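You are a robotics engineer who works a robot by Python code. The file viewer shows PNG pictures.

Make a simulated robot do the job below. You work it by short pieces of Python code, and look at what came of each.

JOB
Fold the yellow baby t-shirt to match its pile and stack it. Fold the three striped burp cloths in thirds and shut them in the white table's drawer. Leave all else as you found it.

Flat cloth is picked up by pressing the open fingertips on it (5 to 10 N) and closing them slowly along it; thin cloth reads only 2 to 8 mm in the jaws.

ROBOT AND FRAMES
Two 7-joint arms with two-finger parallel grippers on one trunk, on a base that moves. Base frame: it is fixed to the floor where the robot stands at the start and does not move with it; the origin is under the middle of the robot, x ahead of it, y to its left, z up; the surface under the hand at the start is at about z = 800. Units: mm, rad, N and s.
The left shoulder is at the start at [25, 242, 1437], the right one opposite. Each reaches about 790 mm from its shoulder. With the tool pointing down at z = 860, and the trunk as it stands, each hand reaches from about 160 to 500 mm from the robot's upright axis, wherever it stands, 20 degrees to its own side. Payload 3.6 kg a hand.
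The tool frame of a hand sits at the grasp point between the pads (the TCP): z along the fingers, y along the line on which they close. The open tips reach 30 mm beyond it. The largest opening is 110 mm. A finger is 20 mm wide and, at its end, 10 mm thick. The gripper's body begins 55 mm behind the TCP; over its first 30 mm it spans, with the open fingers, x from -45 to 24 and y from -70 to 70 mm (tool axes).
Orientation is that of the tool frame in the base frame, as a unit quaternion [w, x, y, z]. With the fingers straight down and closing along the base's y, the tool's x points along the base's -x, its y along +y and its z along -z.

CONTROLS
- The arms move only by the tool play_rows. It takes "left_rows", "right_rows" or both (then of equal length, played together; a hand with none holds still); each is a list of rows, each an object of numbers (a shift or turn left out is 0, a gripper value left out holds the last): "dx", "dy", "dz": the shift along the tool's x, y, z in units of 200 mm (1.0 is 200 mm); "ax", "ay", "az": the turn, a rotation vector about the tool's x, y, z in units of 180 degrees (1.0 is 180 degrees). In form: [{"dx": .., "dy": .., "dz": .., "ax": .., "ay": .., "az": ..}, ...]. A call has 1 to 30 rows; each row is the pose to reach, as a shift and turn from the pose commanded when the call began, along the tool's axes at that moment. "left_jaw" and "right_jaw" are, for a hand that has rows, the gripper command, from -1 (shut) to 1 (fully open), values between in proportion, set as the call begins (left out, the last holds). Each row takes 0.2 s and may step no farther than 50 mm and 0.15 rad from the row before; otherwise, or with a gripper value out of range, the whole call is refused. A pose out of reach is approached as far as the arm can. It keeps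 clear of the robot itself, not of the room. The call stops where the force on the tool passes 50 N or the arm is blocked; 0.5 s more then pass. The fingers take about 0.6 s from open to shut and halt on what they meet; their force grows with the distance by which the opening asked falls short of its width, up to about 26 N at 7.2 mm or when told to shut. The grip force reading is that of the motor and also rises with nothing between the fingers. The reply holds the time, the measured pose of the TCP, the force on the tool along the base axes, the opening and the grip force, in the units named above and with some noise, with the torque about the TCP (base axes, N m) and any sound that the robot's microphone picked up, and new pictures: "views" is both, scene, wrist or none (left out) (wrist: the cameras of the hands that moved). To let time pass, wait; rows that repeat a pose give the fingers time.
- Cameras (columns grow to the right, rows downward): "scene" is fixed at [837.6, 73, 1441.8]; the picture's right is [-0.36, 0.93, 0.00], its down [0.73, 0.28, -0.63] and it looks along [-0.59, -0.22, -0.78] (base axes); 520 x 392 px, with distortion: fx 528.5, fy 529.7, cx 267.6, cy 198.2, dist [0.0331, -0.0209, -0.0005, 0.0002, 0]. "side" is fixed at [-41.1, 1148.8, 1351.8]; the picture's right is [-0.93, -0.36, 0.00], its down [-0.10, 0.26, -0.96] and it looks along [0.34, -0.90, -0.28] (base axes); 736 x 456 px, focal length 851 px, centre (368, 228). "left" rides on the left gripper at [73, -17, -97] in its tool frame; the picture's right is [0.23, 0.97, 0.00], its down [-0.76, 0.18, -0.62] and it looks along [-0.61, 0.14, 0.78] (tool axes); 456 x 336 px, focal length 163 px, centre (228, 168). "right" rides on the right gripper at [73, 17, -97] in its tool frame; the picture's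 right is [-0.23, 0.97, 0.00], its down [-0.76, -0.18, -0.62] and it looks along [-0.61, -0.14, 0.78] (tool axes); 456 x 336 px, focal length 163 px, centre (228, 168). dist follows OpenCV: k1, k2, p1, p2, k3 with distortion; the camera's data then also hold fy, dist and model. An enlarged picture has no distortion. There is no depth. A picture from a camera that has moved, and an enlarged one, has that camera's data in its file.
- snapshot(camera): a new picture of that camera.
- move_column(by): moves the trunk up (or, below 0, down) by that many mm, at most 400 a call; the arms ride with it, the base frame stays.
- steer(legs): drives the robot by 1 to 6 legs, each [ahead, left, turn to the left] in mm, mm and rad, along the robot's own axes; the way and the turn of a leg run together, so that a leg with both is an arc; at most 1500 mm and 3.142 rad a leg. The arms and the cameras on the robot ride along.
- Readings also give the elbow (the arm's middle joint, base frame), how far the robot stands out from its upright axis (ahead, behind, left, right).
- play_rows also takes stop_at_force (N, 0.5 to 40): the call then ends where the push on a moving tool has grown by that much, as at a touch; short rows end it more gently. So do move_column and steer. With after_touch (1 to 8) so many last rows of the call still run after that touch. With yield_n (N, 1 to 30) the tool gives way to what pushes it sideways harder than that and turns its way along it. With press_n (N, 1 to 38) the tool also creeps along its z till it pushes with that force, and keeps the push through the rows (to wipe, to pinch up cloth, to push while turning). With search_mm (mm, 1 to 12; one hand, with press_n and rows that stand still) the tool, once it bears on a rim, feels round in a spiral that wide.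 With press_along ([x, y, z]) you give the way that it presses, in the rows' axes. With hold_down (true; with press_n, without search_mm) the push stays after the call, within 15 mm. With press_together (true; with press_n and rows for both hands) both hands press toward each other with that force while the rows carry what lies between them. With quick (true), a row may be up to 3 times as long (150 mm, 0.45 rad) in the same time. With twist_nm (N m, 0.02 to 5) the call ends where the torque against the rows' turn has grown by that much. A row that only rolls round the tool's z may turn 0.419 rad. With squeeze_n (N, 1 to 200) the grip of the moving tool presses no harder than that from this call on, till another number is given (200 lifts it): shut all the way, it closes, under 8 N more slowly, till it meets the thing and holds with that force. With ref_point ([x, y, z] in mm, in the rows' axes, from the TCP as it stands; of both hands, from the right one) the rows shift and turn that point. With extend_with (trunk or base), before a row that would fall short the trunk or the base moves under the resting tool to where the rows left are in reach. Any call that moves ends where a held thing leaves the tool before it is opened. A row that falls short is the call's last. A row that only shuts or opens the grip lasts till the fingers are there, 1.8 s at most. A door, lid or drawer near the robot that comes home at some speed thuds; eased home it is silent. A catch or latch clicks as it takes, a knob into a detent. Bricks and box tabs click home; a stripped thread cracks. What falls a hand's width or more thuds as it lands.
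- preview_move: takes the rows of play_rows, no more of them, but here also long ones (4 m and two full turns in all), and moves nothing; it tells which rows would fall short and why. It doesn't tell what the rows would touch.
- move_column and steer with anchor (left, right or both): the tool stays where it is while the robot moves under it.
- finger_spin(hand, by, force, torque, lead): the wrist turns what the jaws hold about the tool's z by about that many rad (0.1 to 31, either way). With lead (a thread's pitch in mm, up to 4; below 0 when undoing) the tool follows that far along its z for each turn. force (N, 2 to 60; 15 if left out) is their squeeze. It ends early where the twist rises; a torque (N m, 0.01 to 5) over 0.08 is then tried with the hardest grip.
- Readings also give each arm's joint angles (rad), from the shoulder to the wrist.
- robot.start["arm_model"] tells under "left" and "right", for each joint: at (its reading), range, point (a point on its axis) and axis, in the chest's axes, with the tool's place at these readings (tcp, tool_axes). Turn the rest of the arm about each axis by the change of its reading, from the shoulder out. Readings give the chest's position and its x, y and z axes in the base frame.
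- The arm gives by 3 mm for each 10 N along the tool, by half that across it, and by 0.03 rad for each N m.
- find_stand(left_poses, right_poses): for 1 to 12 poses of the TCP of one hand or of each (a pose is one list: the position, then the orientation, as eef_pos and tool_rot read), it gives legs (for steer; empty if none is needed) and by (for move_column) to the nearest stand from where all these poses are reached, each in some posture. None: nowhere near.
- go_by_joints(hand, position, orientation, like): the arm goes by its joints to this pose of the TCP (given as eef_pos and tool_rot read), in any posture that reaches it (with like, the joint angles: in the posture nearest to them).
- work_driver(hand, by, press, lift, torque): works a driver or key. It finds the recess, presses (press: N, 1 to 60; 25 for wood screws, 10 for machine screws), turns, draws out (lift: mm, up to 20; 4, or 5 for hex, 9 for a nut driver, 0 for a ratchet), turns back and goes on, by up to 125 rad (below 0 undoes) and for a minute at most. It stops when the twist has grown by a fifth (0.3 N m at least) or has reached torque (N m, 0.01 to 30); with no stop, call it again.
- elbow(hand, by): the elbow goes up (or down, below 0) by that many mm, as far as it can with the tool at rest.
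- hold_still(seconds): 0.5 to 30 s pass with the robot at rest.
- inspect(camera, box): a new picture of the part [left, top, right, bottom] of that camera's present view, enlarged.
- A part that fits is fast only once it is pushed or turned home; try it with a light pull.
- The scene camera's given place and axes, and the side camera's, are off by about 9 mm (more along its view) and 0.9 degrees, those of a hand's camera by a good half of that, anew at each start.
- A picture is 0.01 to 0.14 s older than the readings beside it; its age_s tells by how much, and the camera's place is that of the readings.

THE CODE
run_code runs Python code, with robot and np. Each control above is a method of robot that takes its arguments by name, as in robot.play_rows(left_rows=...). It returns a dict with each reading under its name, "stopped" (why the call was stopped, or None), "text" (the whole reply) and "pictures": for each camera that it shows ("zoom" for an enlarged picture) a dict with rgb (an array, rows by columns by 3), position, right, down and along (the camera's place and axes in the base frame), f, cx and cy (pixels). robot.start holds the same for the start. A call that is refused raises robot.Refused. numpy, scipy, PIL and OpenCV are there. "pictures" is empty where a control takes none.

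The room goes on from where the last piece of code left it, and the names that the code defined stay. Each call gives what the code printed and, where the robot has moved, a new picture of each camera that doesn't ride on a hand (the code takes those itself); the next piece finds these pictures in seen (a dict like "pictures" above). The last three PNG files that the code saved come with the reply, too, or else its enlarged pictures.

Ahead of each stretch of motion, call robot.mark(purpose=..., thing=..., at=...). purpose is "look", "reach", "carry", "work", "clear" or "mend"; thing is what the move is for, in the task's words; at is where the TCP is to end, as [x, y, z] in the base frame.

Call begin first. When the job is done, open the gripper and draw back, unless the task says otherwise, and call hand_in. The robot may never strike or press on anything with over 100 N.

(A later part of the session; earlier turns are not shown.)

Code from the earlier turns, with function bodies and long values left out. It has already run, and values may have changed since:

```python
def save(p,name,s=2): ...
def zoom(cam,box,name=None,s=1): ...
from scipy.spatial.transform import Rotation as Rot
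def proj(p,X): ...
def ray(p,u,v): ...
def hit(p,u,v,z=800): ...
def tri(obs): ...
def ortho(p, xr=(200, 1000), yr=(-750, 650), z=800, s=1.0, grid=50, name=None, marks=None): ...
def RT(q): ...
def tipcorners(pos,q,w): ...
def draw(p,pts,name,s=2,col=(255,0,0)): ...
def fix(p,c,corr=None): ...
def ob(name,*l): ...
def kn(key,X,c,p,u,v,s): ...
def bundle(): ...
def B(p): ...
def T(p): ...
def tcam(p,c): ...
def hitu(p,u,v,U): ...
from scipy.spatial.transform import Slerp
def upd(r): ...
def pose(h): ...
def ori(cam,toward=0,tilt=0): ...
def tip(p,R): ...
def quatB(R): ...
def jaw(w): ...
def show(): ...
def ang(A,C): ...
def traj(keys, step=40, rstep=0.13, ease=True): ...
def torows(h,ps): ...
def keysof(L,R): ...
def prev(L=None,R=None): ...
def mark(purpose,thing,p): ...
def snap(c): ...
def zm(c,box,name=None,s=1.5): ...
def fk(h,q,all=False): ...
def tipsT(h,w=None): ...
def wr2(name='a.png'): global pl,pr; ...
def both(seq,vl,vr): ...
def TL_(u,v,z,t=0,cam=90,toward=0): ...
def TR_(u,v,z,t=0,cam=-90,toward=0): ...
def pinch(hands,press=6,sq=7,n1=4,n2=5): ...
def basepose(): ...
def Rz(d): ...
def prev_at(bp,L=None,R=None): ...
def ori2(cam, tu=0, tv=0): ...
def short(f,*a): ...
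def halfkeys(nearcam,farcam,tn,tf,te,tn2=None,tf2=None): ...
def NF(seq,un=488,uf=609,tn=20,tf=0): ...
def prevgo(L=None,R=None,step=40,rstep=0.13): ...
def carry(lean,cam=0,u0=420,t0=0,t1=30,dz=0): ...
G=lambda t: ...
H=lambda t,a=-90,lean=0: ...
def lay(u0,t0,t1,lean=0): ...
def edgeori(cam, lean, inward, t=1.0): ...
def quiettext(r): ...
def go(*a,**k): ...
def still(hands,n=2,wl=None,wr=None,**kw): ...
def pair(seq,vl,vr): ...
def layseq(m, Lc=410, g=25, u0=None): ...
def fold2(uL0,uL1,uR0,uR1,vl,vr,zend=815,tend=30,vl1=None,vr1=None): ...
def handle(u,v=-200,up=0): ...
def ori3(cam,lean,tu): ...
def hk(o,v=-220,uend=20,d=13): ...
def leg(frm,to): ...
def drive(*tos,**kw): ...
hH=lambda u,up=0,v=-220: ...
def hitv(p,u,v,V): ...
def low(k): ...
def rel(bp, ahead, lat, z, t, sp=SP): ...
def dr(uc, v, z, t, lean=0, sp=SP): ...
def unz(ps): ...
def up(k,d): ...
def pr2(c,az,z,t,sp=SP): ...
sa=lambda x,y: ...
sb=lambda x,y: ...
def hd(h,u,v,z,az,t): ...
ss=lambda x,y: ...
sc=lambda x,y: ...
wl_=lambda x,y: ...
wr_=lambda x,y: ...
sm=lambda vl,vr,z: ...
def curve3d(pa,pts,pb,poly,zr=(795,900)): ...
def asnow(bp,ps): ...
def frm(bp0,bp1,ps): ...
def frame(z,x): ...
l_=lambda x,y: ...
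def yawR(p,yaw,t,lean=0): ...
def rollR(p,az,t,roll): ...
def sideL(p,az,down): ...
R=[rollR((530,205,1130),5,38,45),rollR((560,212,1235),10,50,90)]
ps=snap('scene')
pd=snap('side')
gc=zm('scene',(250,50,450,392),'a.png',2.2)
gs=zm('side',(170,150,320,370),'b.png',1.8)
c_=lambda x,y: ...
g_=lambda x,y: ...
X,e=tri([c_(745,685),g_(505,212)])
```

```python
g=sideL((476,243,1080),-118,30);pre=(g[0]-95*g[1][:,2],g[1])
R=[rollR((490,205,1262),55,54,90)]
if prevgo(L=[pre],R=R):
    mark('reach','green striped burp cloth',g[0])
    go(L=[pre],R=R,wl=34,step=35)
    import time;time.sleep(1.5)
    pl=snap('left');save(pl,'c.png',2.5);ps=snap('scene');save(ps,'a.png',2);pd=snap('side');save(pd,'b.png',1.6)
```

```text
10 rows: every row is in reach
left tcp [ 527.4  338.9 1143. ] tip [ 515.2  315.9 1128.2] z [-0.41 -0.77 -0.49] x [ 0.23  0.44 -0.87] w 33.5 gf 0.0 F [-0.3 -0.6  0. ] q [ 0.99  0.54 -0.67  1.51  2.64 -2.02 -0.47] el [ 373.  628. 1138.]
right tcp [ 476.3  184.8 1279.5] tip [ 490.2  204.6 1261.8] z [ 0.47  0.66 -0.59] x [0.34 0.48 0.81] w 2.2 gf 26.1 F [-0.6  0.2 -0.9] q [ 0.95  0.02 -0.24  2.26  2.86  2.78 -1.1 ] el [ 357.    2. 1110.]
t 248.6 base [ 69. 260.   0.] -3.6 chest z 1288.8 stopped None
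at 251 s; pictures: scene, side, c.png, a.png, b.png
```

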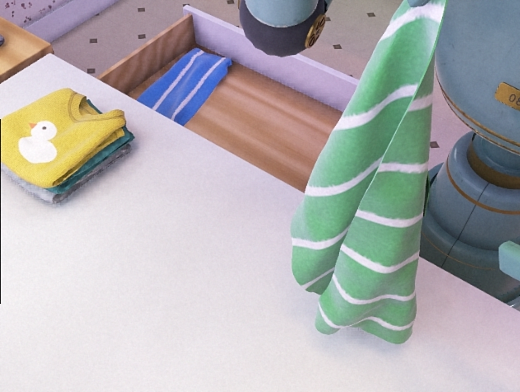

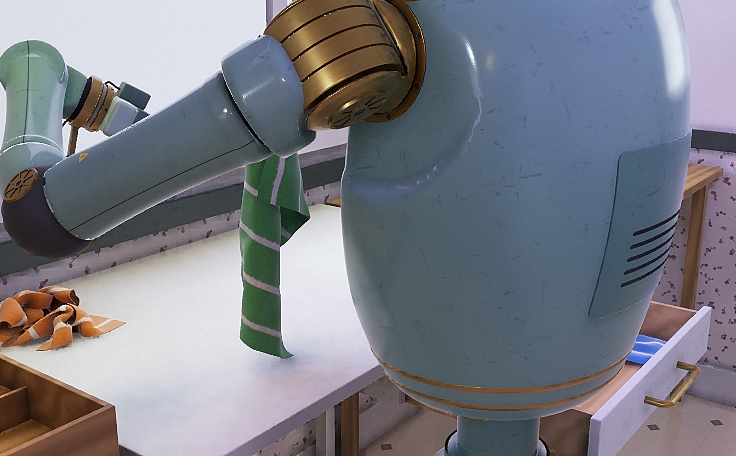

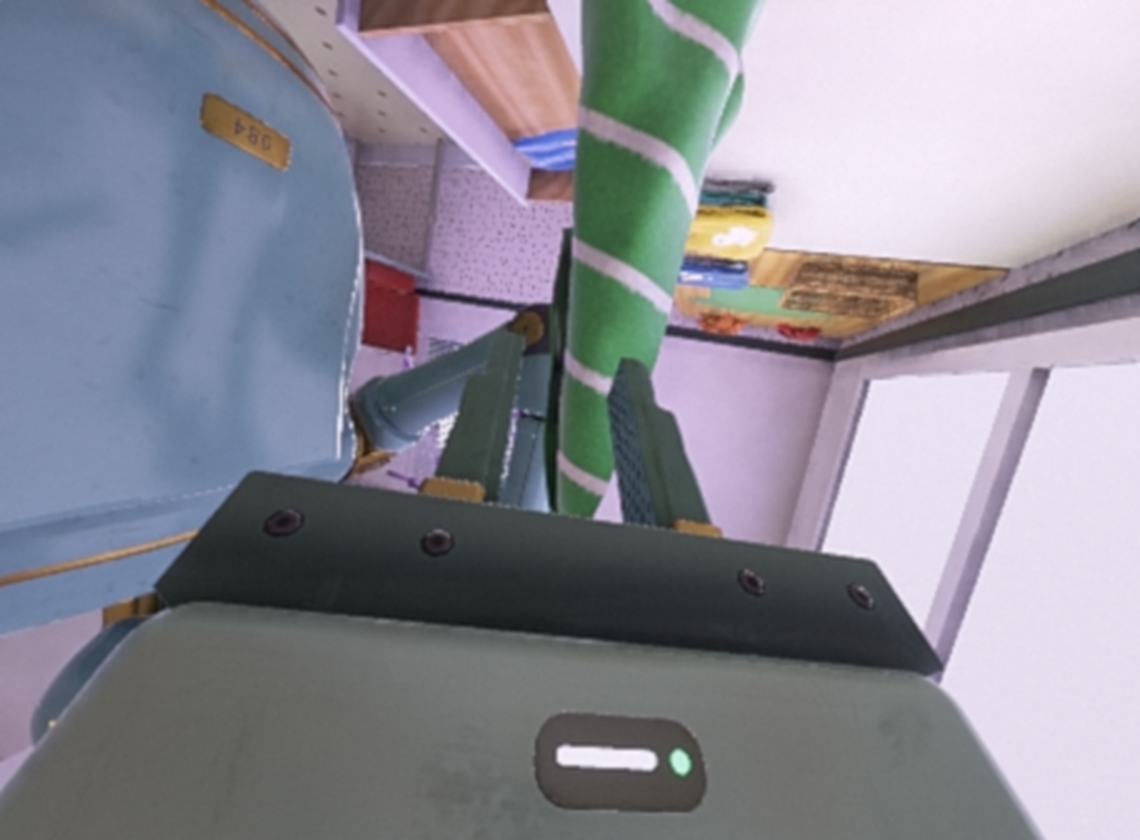

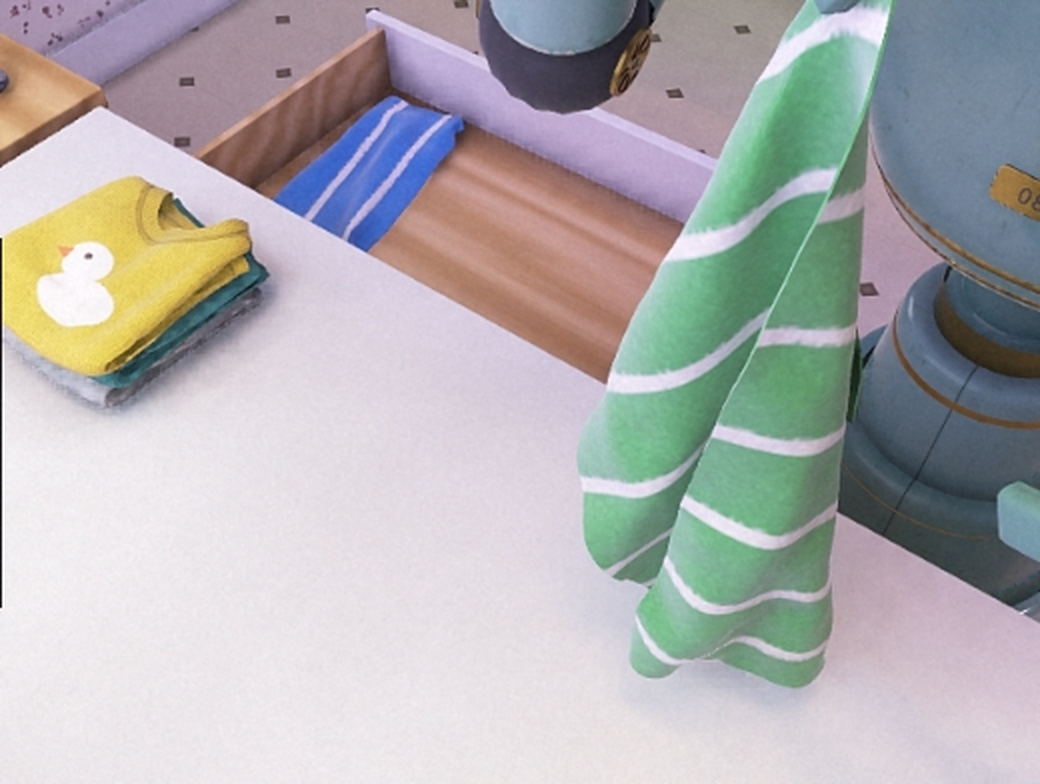

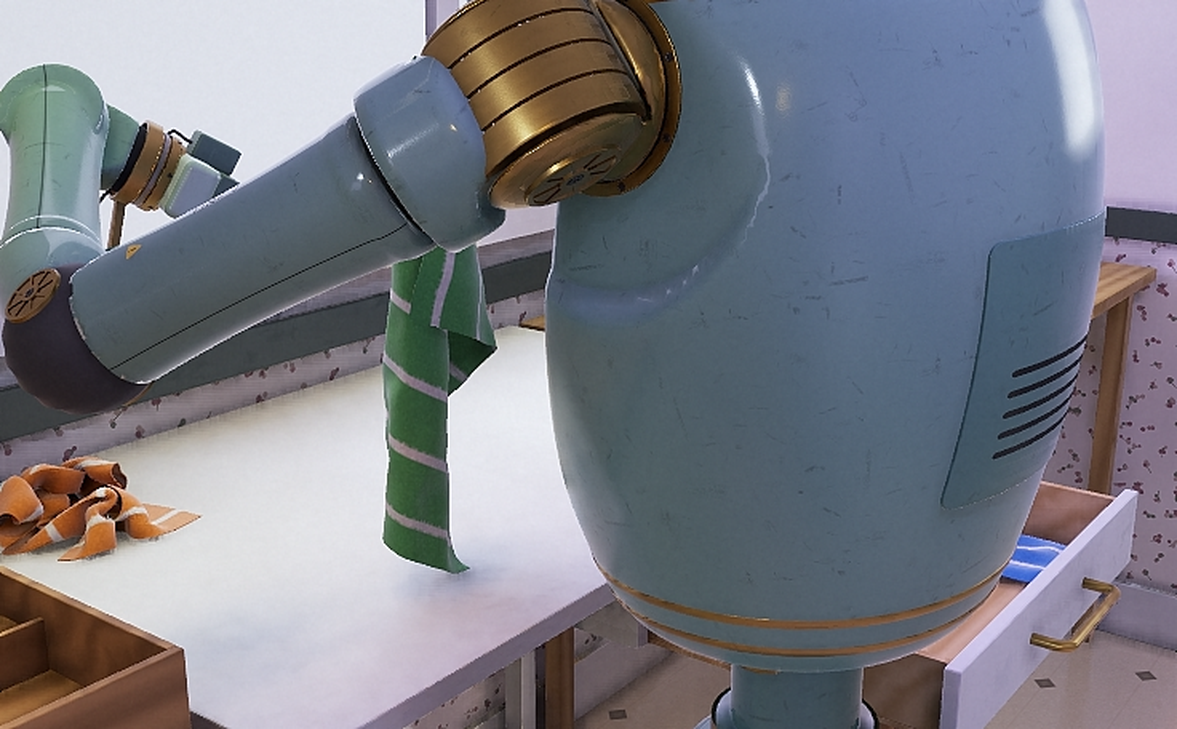

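```python
zl=zm('left',(175,70,295,210),'c.png',2.5);gs=zm('side',(225,145,325,250),'b.png',1.8);gc=zm('scene',(385,130,465,240),'a.png',2)
```

```text
at 252 s; pictures: c.png, b.png, a.png
```

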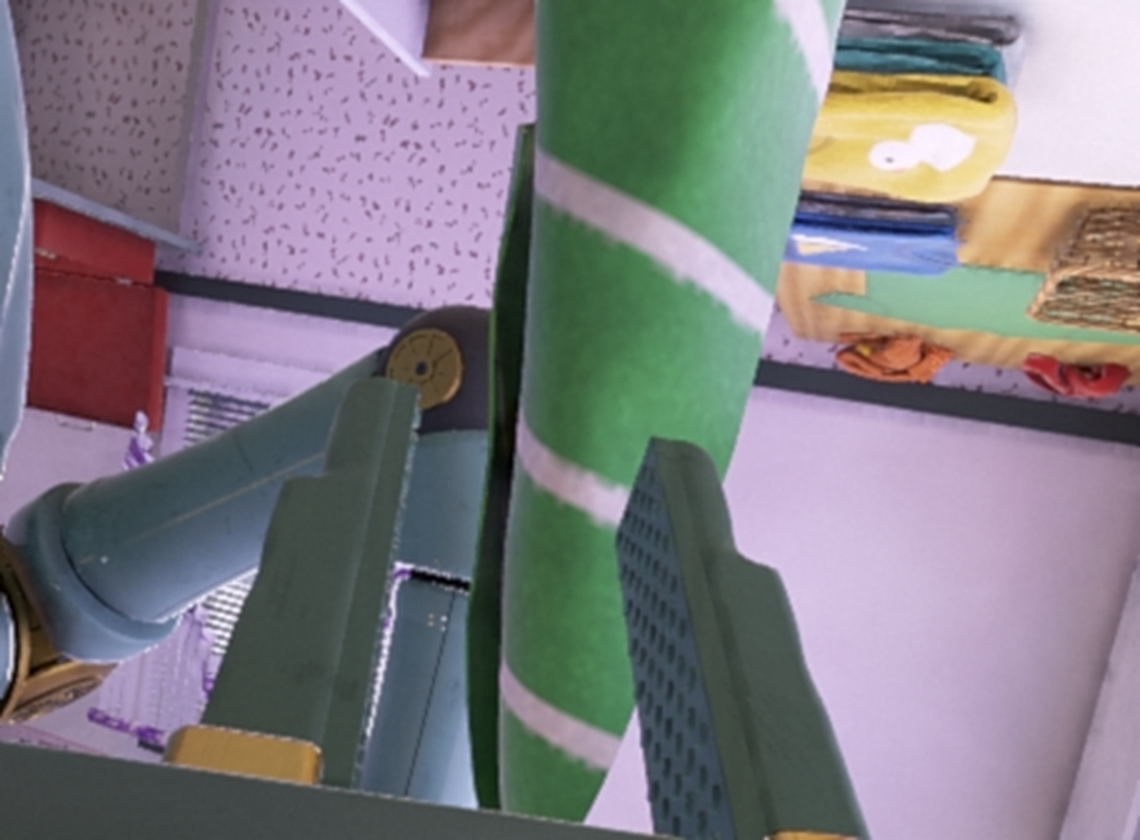

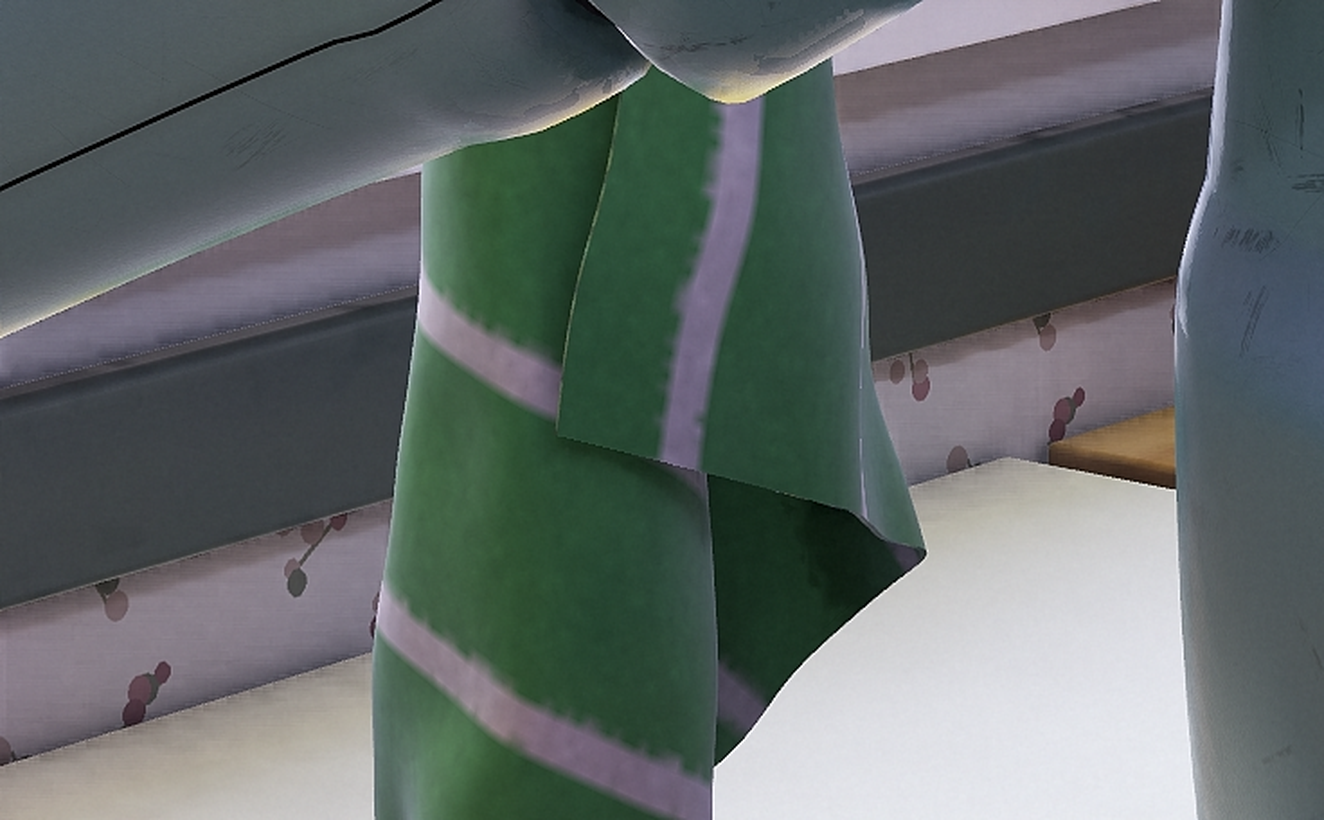

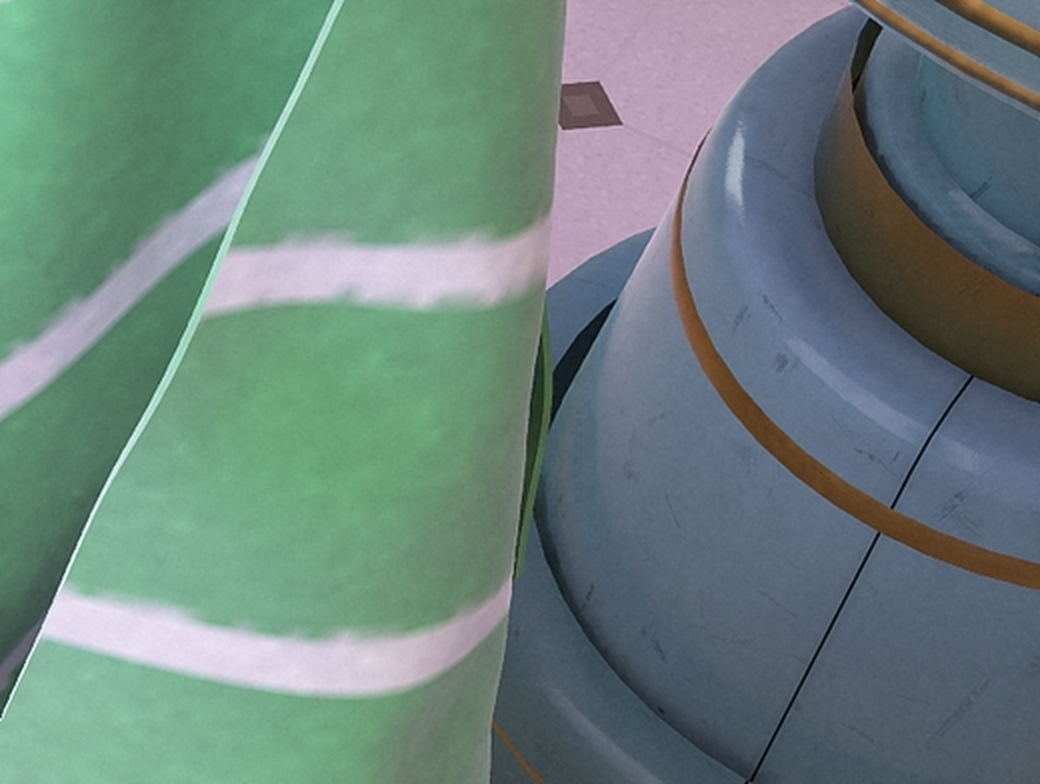

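```python
c_=lambda x,y:(gc,x/2,y/2);g_=lambda x,y:(gs,x/1.8,y/1.8);l_=lambda x,y:(zl,x/2.5,y/2.5)
XB,e=tri([c_(517,578),g_(557,435),l_(520,125)]);print('B',XB.round(1),np.round(e,1))
ed=curve3d(zl,np.array([(510,190),(497,270),(490,350),(487,450)])/2.5,gs,np.array([(557,435),(568,330),(585,250),(605,175),(620,92),(635,0)])/1.8,(1050,1180));print(ed.round(1))
print('cam',zl['position'].round(),'az of ray',np.degrees(np.arctan2(*(XB-zl['position'])[[1,0]])))
print('stripe on body, left silhouette',curve3d(zl,np.array([(540,175),(600,200),(680,248),(760,310)])/2.5,gs,np.array([(700,480),(560,395),(490,355),(422,305)])/1.8,(1000,1150)).round())
print('lower stripe',curve3d(pl,np.array([(582,120),(640,140),(690,195)])/2.5,gs,np.array([(705,795),(560,745),(450,665),(382,605)])/1.8,(950,1100)).round())
```

```text
B [ 469.4  236.8 1053.4] [1.2 0.8 1.3]
[[ 468.4  236.4 1067.5    1.5]
 [ 466.8  231.8 1085.     0.7]
 [ 467.2  227.9 1103.5    8.1]
 [2275.6 4363.8 1050.     nan]]
cam [ 570.  454. 1123.] az of ray -114.89323349614301
stripe on body, left silhouette [[ 475.  237. 1064.    0.]
 [ 490.  235. 1067.    1.]
 [ 509.  229. 1074.    9.]
 [ 527.  212. 1082.   48.]]
lower stripe [[ 471.  250. 1006.    0.]
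 [ 501.  240. 1010.    0.]
 [ 528.  219. 1026.   50.]]
at 252 s; pictures: none, as the robot has not moved
```

```python
f=np.array([np.cos(np.radians(-115)),np.sin(np.radians(-115)),0]);rr=np.array([-f[1],f[0],0.])
def onplane(p,x,y,P0,n):
    d=ray(p,x,y);t=((P0-p['position'])@n)/(d@n);return p['position']+t*d
for x,y in[(573,230),(577,170),(580,110),(583,40)]:
    X=onplane(pl,x/2.5,y/2.5,XB+10*f,f);print(round((X-XB)@rr,1),X.round())
gp=lambda dep,r,z:sideL(np.r_[(XB+dep*f+r*rr)[:2],z],-115,28)
W=46
L=[gp(-35,-38,1052),gp(5,-40,1027),gp(22,-36,1021),gp(24,-2,1023)]
if prevgo(L=L):
    go(L=L,wl=W,step=[30,25,15,15])
    time.sleep(1)
    zl=zm('left',(150,60,310,210),'c.png',2.5);gs=zm('side',(205,145,335,280),'b.png',1.8)
```

```text
2.6 [ 468.  227. 1051.]
-1.6 [ 464.  228. 1019.]
-6.2 [460. 230. 989.]
-11.6 [455. 233. 955.]
7 rows: every row is in reach
left tcp [ 468.   240.3 1036.3] tip [ 456.6  216.5 1022. ] z [-0.38 -0.79 -0.48] x [ 0.2   0.43 -0.88] w 45.7 gf 0.1 F [-0.2 -0.8  0.2] q [ 0.69  0.34 -0.68  1.63  2.19 -1.76 -0.58] el [ 326.  573. 1055.]
right tcp [ 476.2  184.6 1279.4] tip [ 490.2  204.4 1261.7] z [ 0.47  0.66 -0.59] x [0.34 0.48 0.81] w 2.2 gf 25.8 F [-0.3  0.  -0.9] q [ 0.95  0.02 -0.24  2.26  2.86  2.78 -1.1 ] el [ 357.    2. 1110.]
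t 254.1 base [ 69. 260.   0.] -3.6 chest z 1289.2 stopped None
at 256 s; pictures: scene, side, c.png, b.png
```

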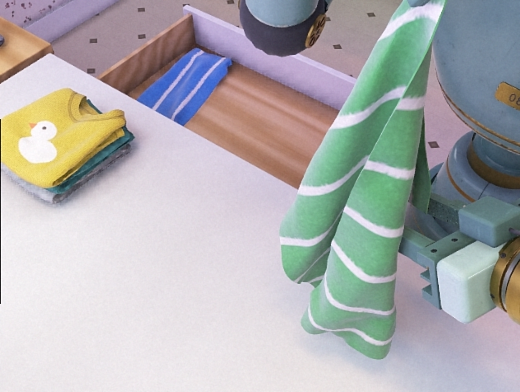

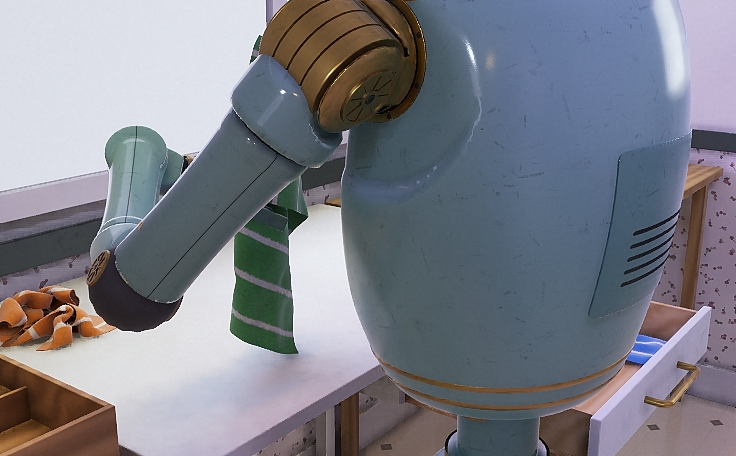

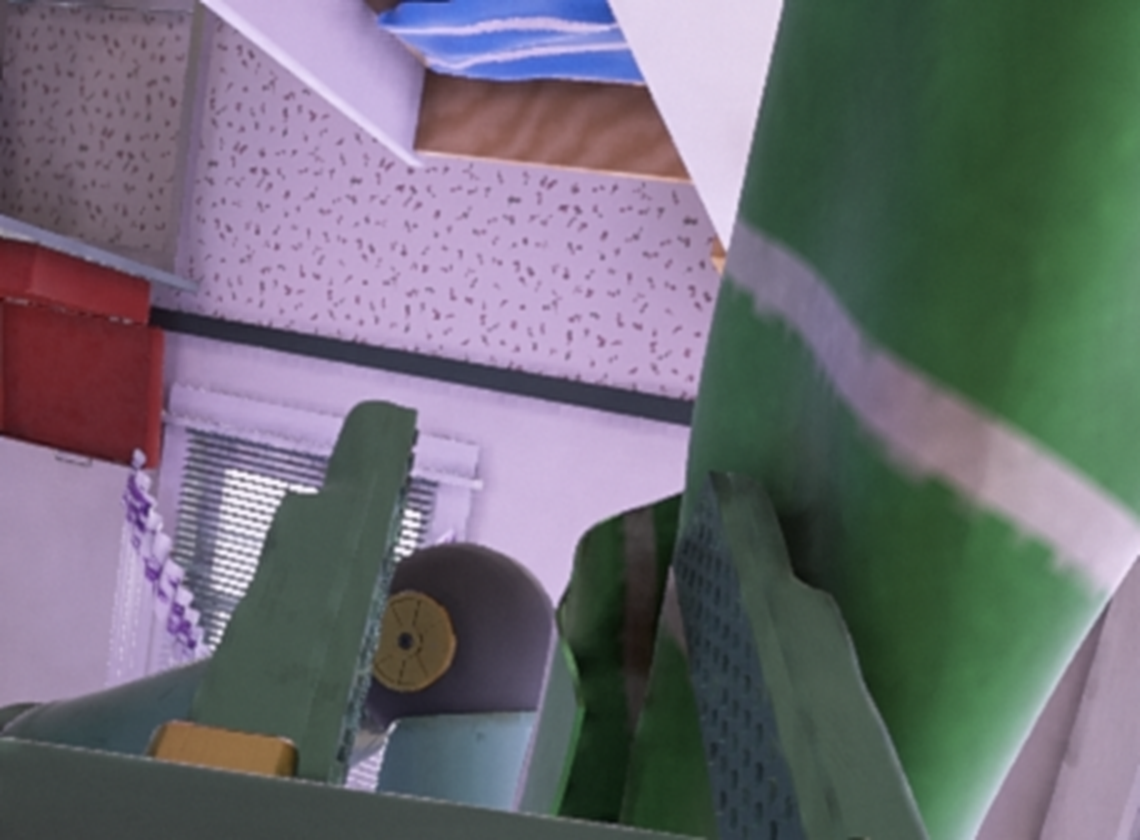

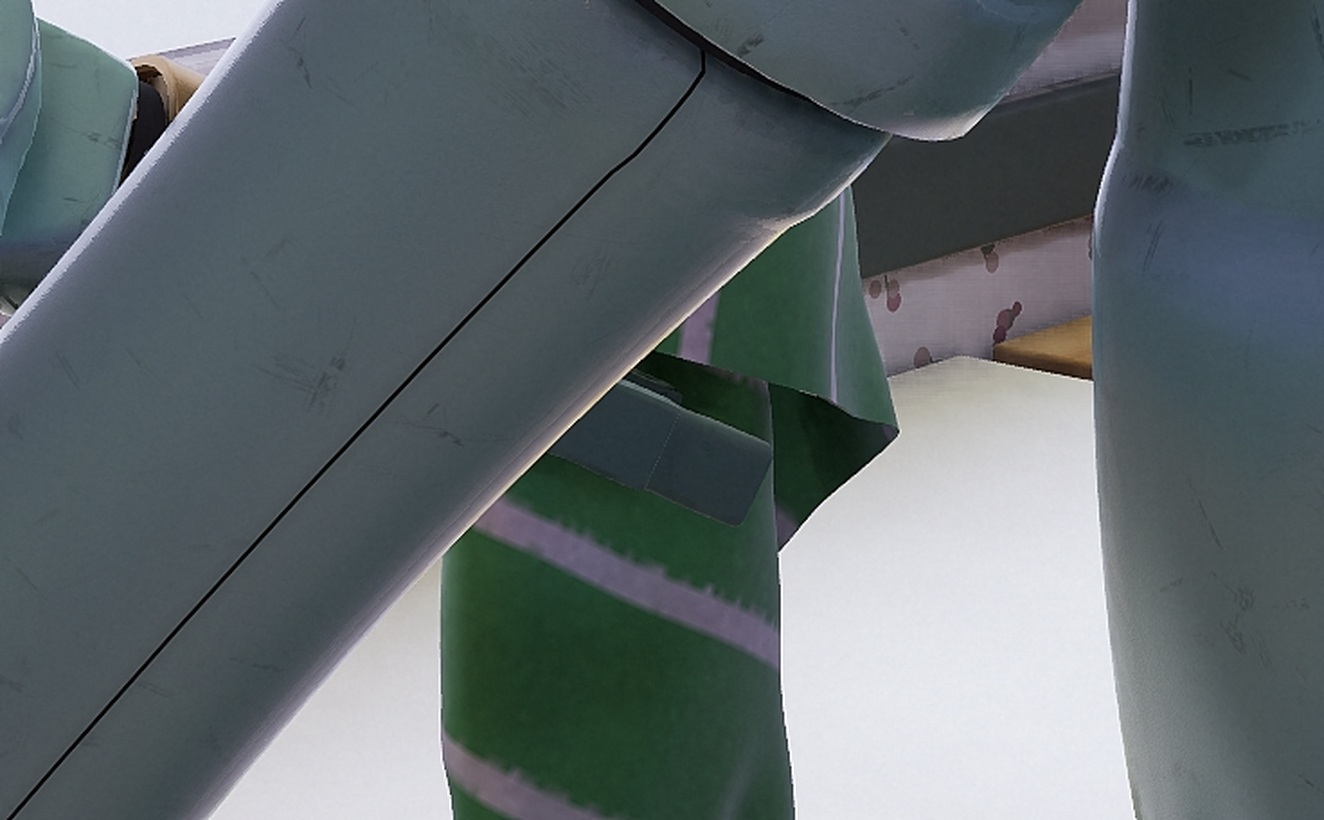

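```python
gc=zm('scene',(385,140,485,260),'a.png',2)
print(hit(zl,582/2.5,700/2.5,1053),hit(seen['scene'] if False else gc,1,1,1053))
X=onplane(zl,582/2.5,700/2.5,XB,f);print('B on old plane',X.round(1),round((X-XB)@rr,1))
print(proj(gc,X[None])*2)
```

```text
[ 470.61  218.42 1053.  ] [ 429.9   141.83 1053.  ]
B on old plane [ 474.7  234.4 1048.5] 5.8
[[419.4  498.16]]
at 258 s; pictures: a.png
```

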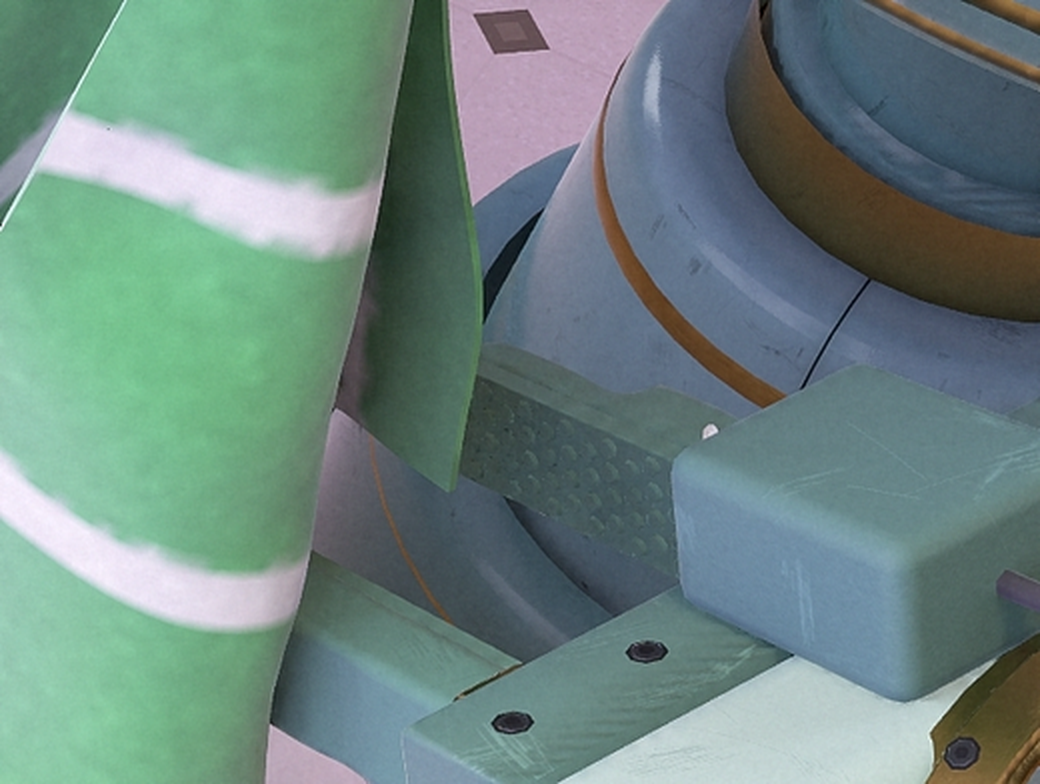

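```python
X,e=tri([(gc,452/2,490/2),(zl,582/2.5,700/2.5)]);print(X.round(1),e,'dep',round((X-XB)@f,1),'r',round((X-XB)@rr,1))
dep=(X-XB)@f;r0=(X-XB)@rr
L=[gp(dep+24,-1,X[2]+11)]
go(L=L,step=16)
zl=zm('left',(150,60,310,210),'c.png',2.5);gc=zm('scene',(375,110,495,250),'a.png',2)
```

```text
[ 473.6  237.  1049.1] [1.9855356291298176, 1.9855356291298742] dep -1.9 r 3.8
left tcp [ 470.2  241.9 1074.1] tip [ 459.   217.8 1060.1] z [-0.37 -0.8  -0.47] x [ 0.2   0.43 -0.88] w 45.7 gf 0.1 F [-0.2 -0.8  0.2] q [ 0.74  0.36 -0.68  1.7   2.24 -1.75 -0.49] el [ 339.  579. 1069.]
right tcp [ 476.2  184.6 1279.3] tip [ 490.2  204.4 1261.6] z [ 0.47  0.66 -0.59] x [0.34 0.48 0.81] w 2.2 gf 26.0 F [-0.3  0.  -0.9] q [ 0.95  0.02 -0.24  2.26  2.86  2.78 -1.1 ] el [ 357.    2. 1110.]
t 259.4 base [ 69. 260.   0.] -3.6 chest z 1289.2 stopped None
at 260 s; pictures: scene, side, c.png, a.png
```

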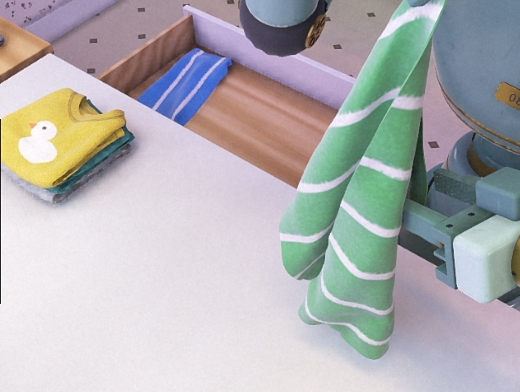

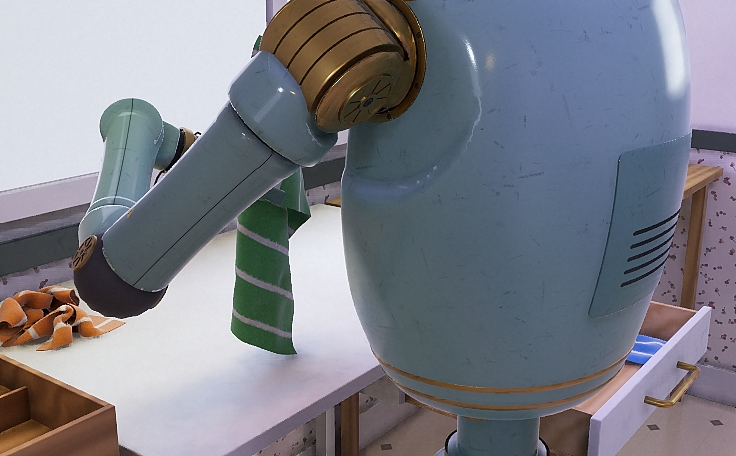

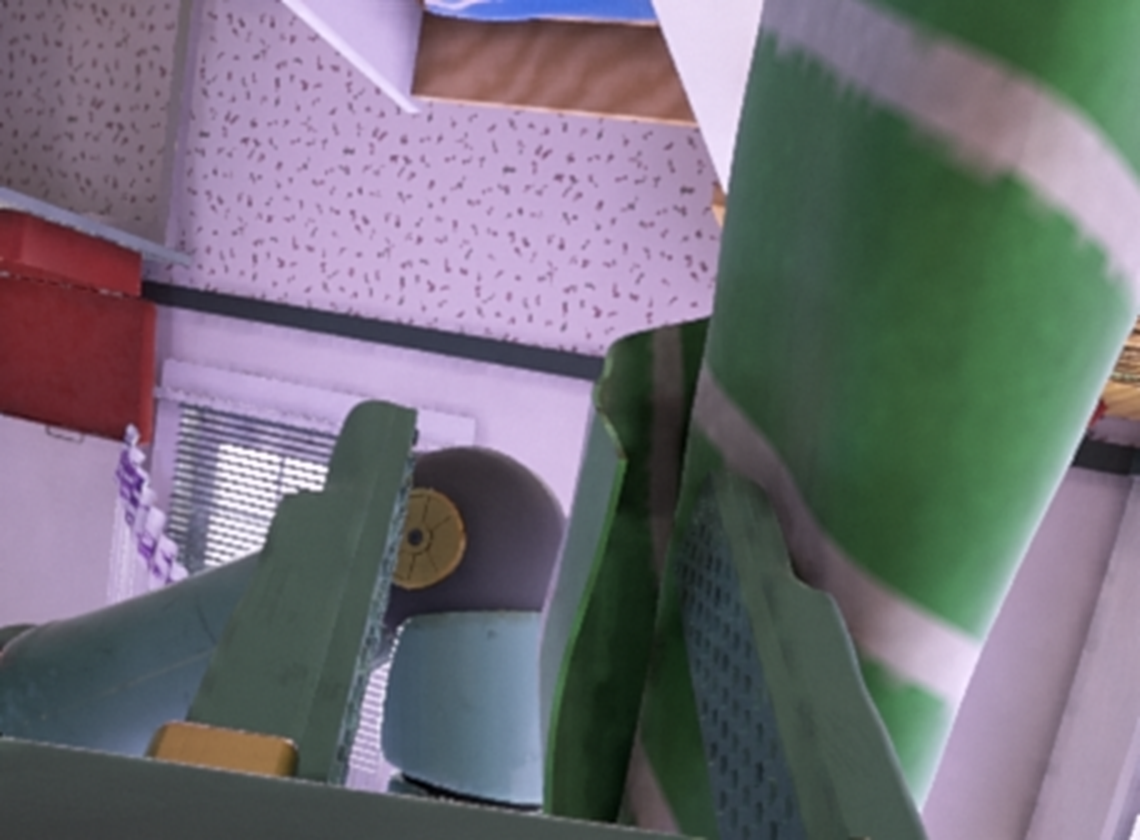

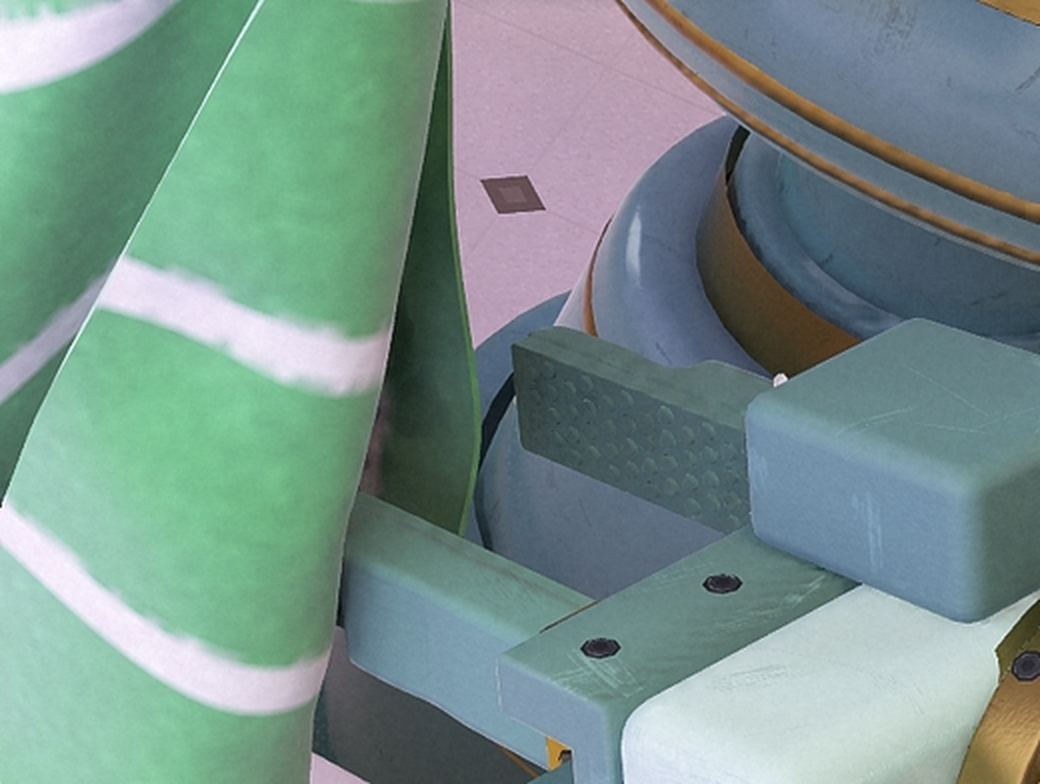

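```python
still(['left'],n=1,wl=0,squeeze_n=200);show()
def tp(h): p,R=pose(h);return p+30*R[:,2]
def hold(bp,ahead,lat,z,t,sp,ll=18,lr=-8):
    Q=Rz(bp[2]);o=np.array([bp[0],bp[1],0.])
    return (tip(o+Q@np.array([ahead,lat+sp/2,z]),Q@ori3(90,ll,t)),tip(o+Q@np.array([ahead,lat-sp/2,z+2]),Q@ori3(-90,lr,t)))
bp=basepose();d0=np.linalg.norm(tp('left')-tp('right'));print(d0)
def unfurl(fin,n=4,dist=200):
    L=[];R=[];tl=fin[0][0]+30*fin[0][1][:,2];tr_=fin[1][0]+30*fin[1][1][:,2]
    a=tp('left')-tp('right');b=tl-tr_;la,lb=np.linalg.norm(a),np.linalg.norm(b);a/=la;b/=lb
    sl=Slerp([0,1],Rot.from_matrix([pose('left')[1],fin[0][1]]));sr=Slerp([0,1],Rot.from_matrix([pose('right')[1],fin[1][1]]))
    om=np.arccos(a@b)
    for s in np.arange(1,n+1)/n:
        pr_=tp('right')*(1-s)+tr_*s;d=(np.sin((1-s)*om)*a+np.sin(s*om)*b)/np.sin(om)
        ln=la*(1-s)+lb*s-12*np.sin(np.pi*s)
        L.append(tip(pr_+ln*d,sl(s).as_matrix()));R.append(tip(pr_,sr(s).as_matrix()))
    return L,R
for ah,z,t in[(470,1255,55),(490,1245,55),(510,1240,55),(490,1245,62)]:
    L,R=unfurl(hold(bp,ah,45,z,t,204));print(ah,z,t,end=' ');prevgo(L,R)
```

```text
left tcp [ 470.4  241.4 1074.3] tip [ 459.3  217.4 1060.3] z [-0.37 -0.8  -0.47] x [ 0.2   0.43 -0.88] w 1.8 gf 26.4 F [-0.1 -0.8  0.3] q [ 0.74  0.36 -0.68  1.69  2.24 -1.75 -0.49] el [ 339.  579. 1069.]
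right tcp [ 476.2  184.6 1279.4] tip [ 490.2  204.4 1261.7] z [ 0.47  0.66 -0.59] x [0.34 0.48 0.81] w 2.2 gf 25.4 F [-0.4  0.1 -1. ] q [ 0.95  0.02 -0.24  2.26  2.86  2.78 -1.1 ] el [ 357.    2. 1110.]
t 260.3 base [ 69. 260.   0.] -3.6 chest z 1289.2 stopped None
204.23064425812055
470 1255 55 19 rows: every row is in reach
490 1245 55 19 rows: every row is in reach
510 1240 55 19 rows: every row is in reach
490 1245 62 18 rows: every row is in reach
at 261 s; pictures: scene, side
```

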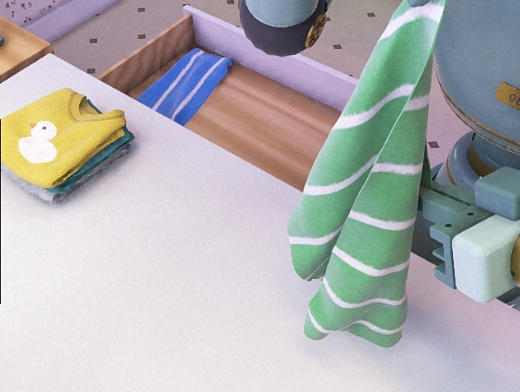

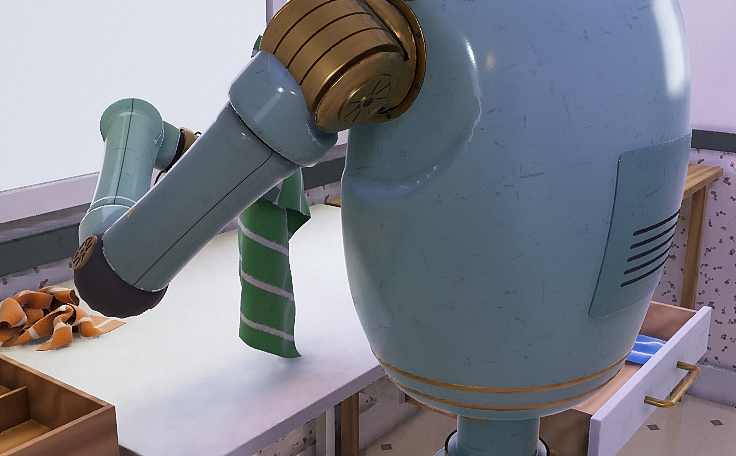

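```python
for ah,z,t in[(480,1240,45),(480,1240,50),(490,1245,55)]:
    L,R=unfurl(hold(bp,ah,45,z,t,204))
    if prevgo(L,R):
        print(ah,z,t);mark('work','green striped burp cloth',R[-1][0])
        go(L,R,step=35,rstep=0.13);break
time.sleep(1.5)
wr2('c.png');ps=snap('scene');save(ps,'a.png',2);pd=snap('side');save(pd,'b.png',1.6)
```

```text
19 rows: every row is in reach
480 1240 45
left tcp [ 535.9  369.3 1259.9] tip [ 556.6  377.4 1239.8] z [ 0.69  0.27 -0.67] x [-0.16  0.96  0.22] w 1.8 gf 25.7 F [ 0.7 -0.   0.6] q [ 1.97  0.51 -1.56  2.13  2.1  -2.48  1.01] el [ 409.  608. 1380.]
right tcp [ 523.8  170.7 1262.6] tip [ 544.9  173.7 1241.5] z [ 0.7  0.1 -0.7] x [ 0.04 -0.99 -0.1 ] w 2.2 gf 26.1 F [-0.9  0.5 -0.7] q [ 1.3   0.26 -0.81  2.15  2.52  2.88  1.4 ] el [ 392.  -63. 1202.]
t 267.2 base [ 69. 260.   0.] -3.6 chest z 1288.4 stopped None
at 270 s; pictures: scene, side, c.png, a.png, b.png
```

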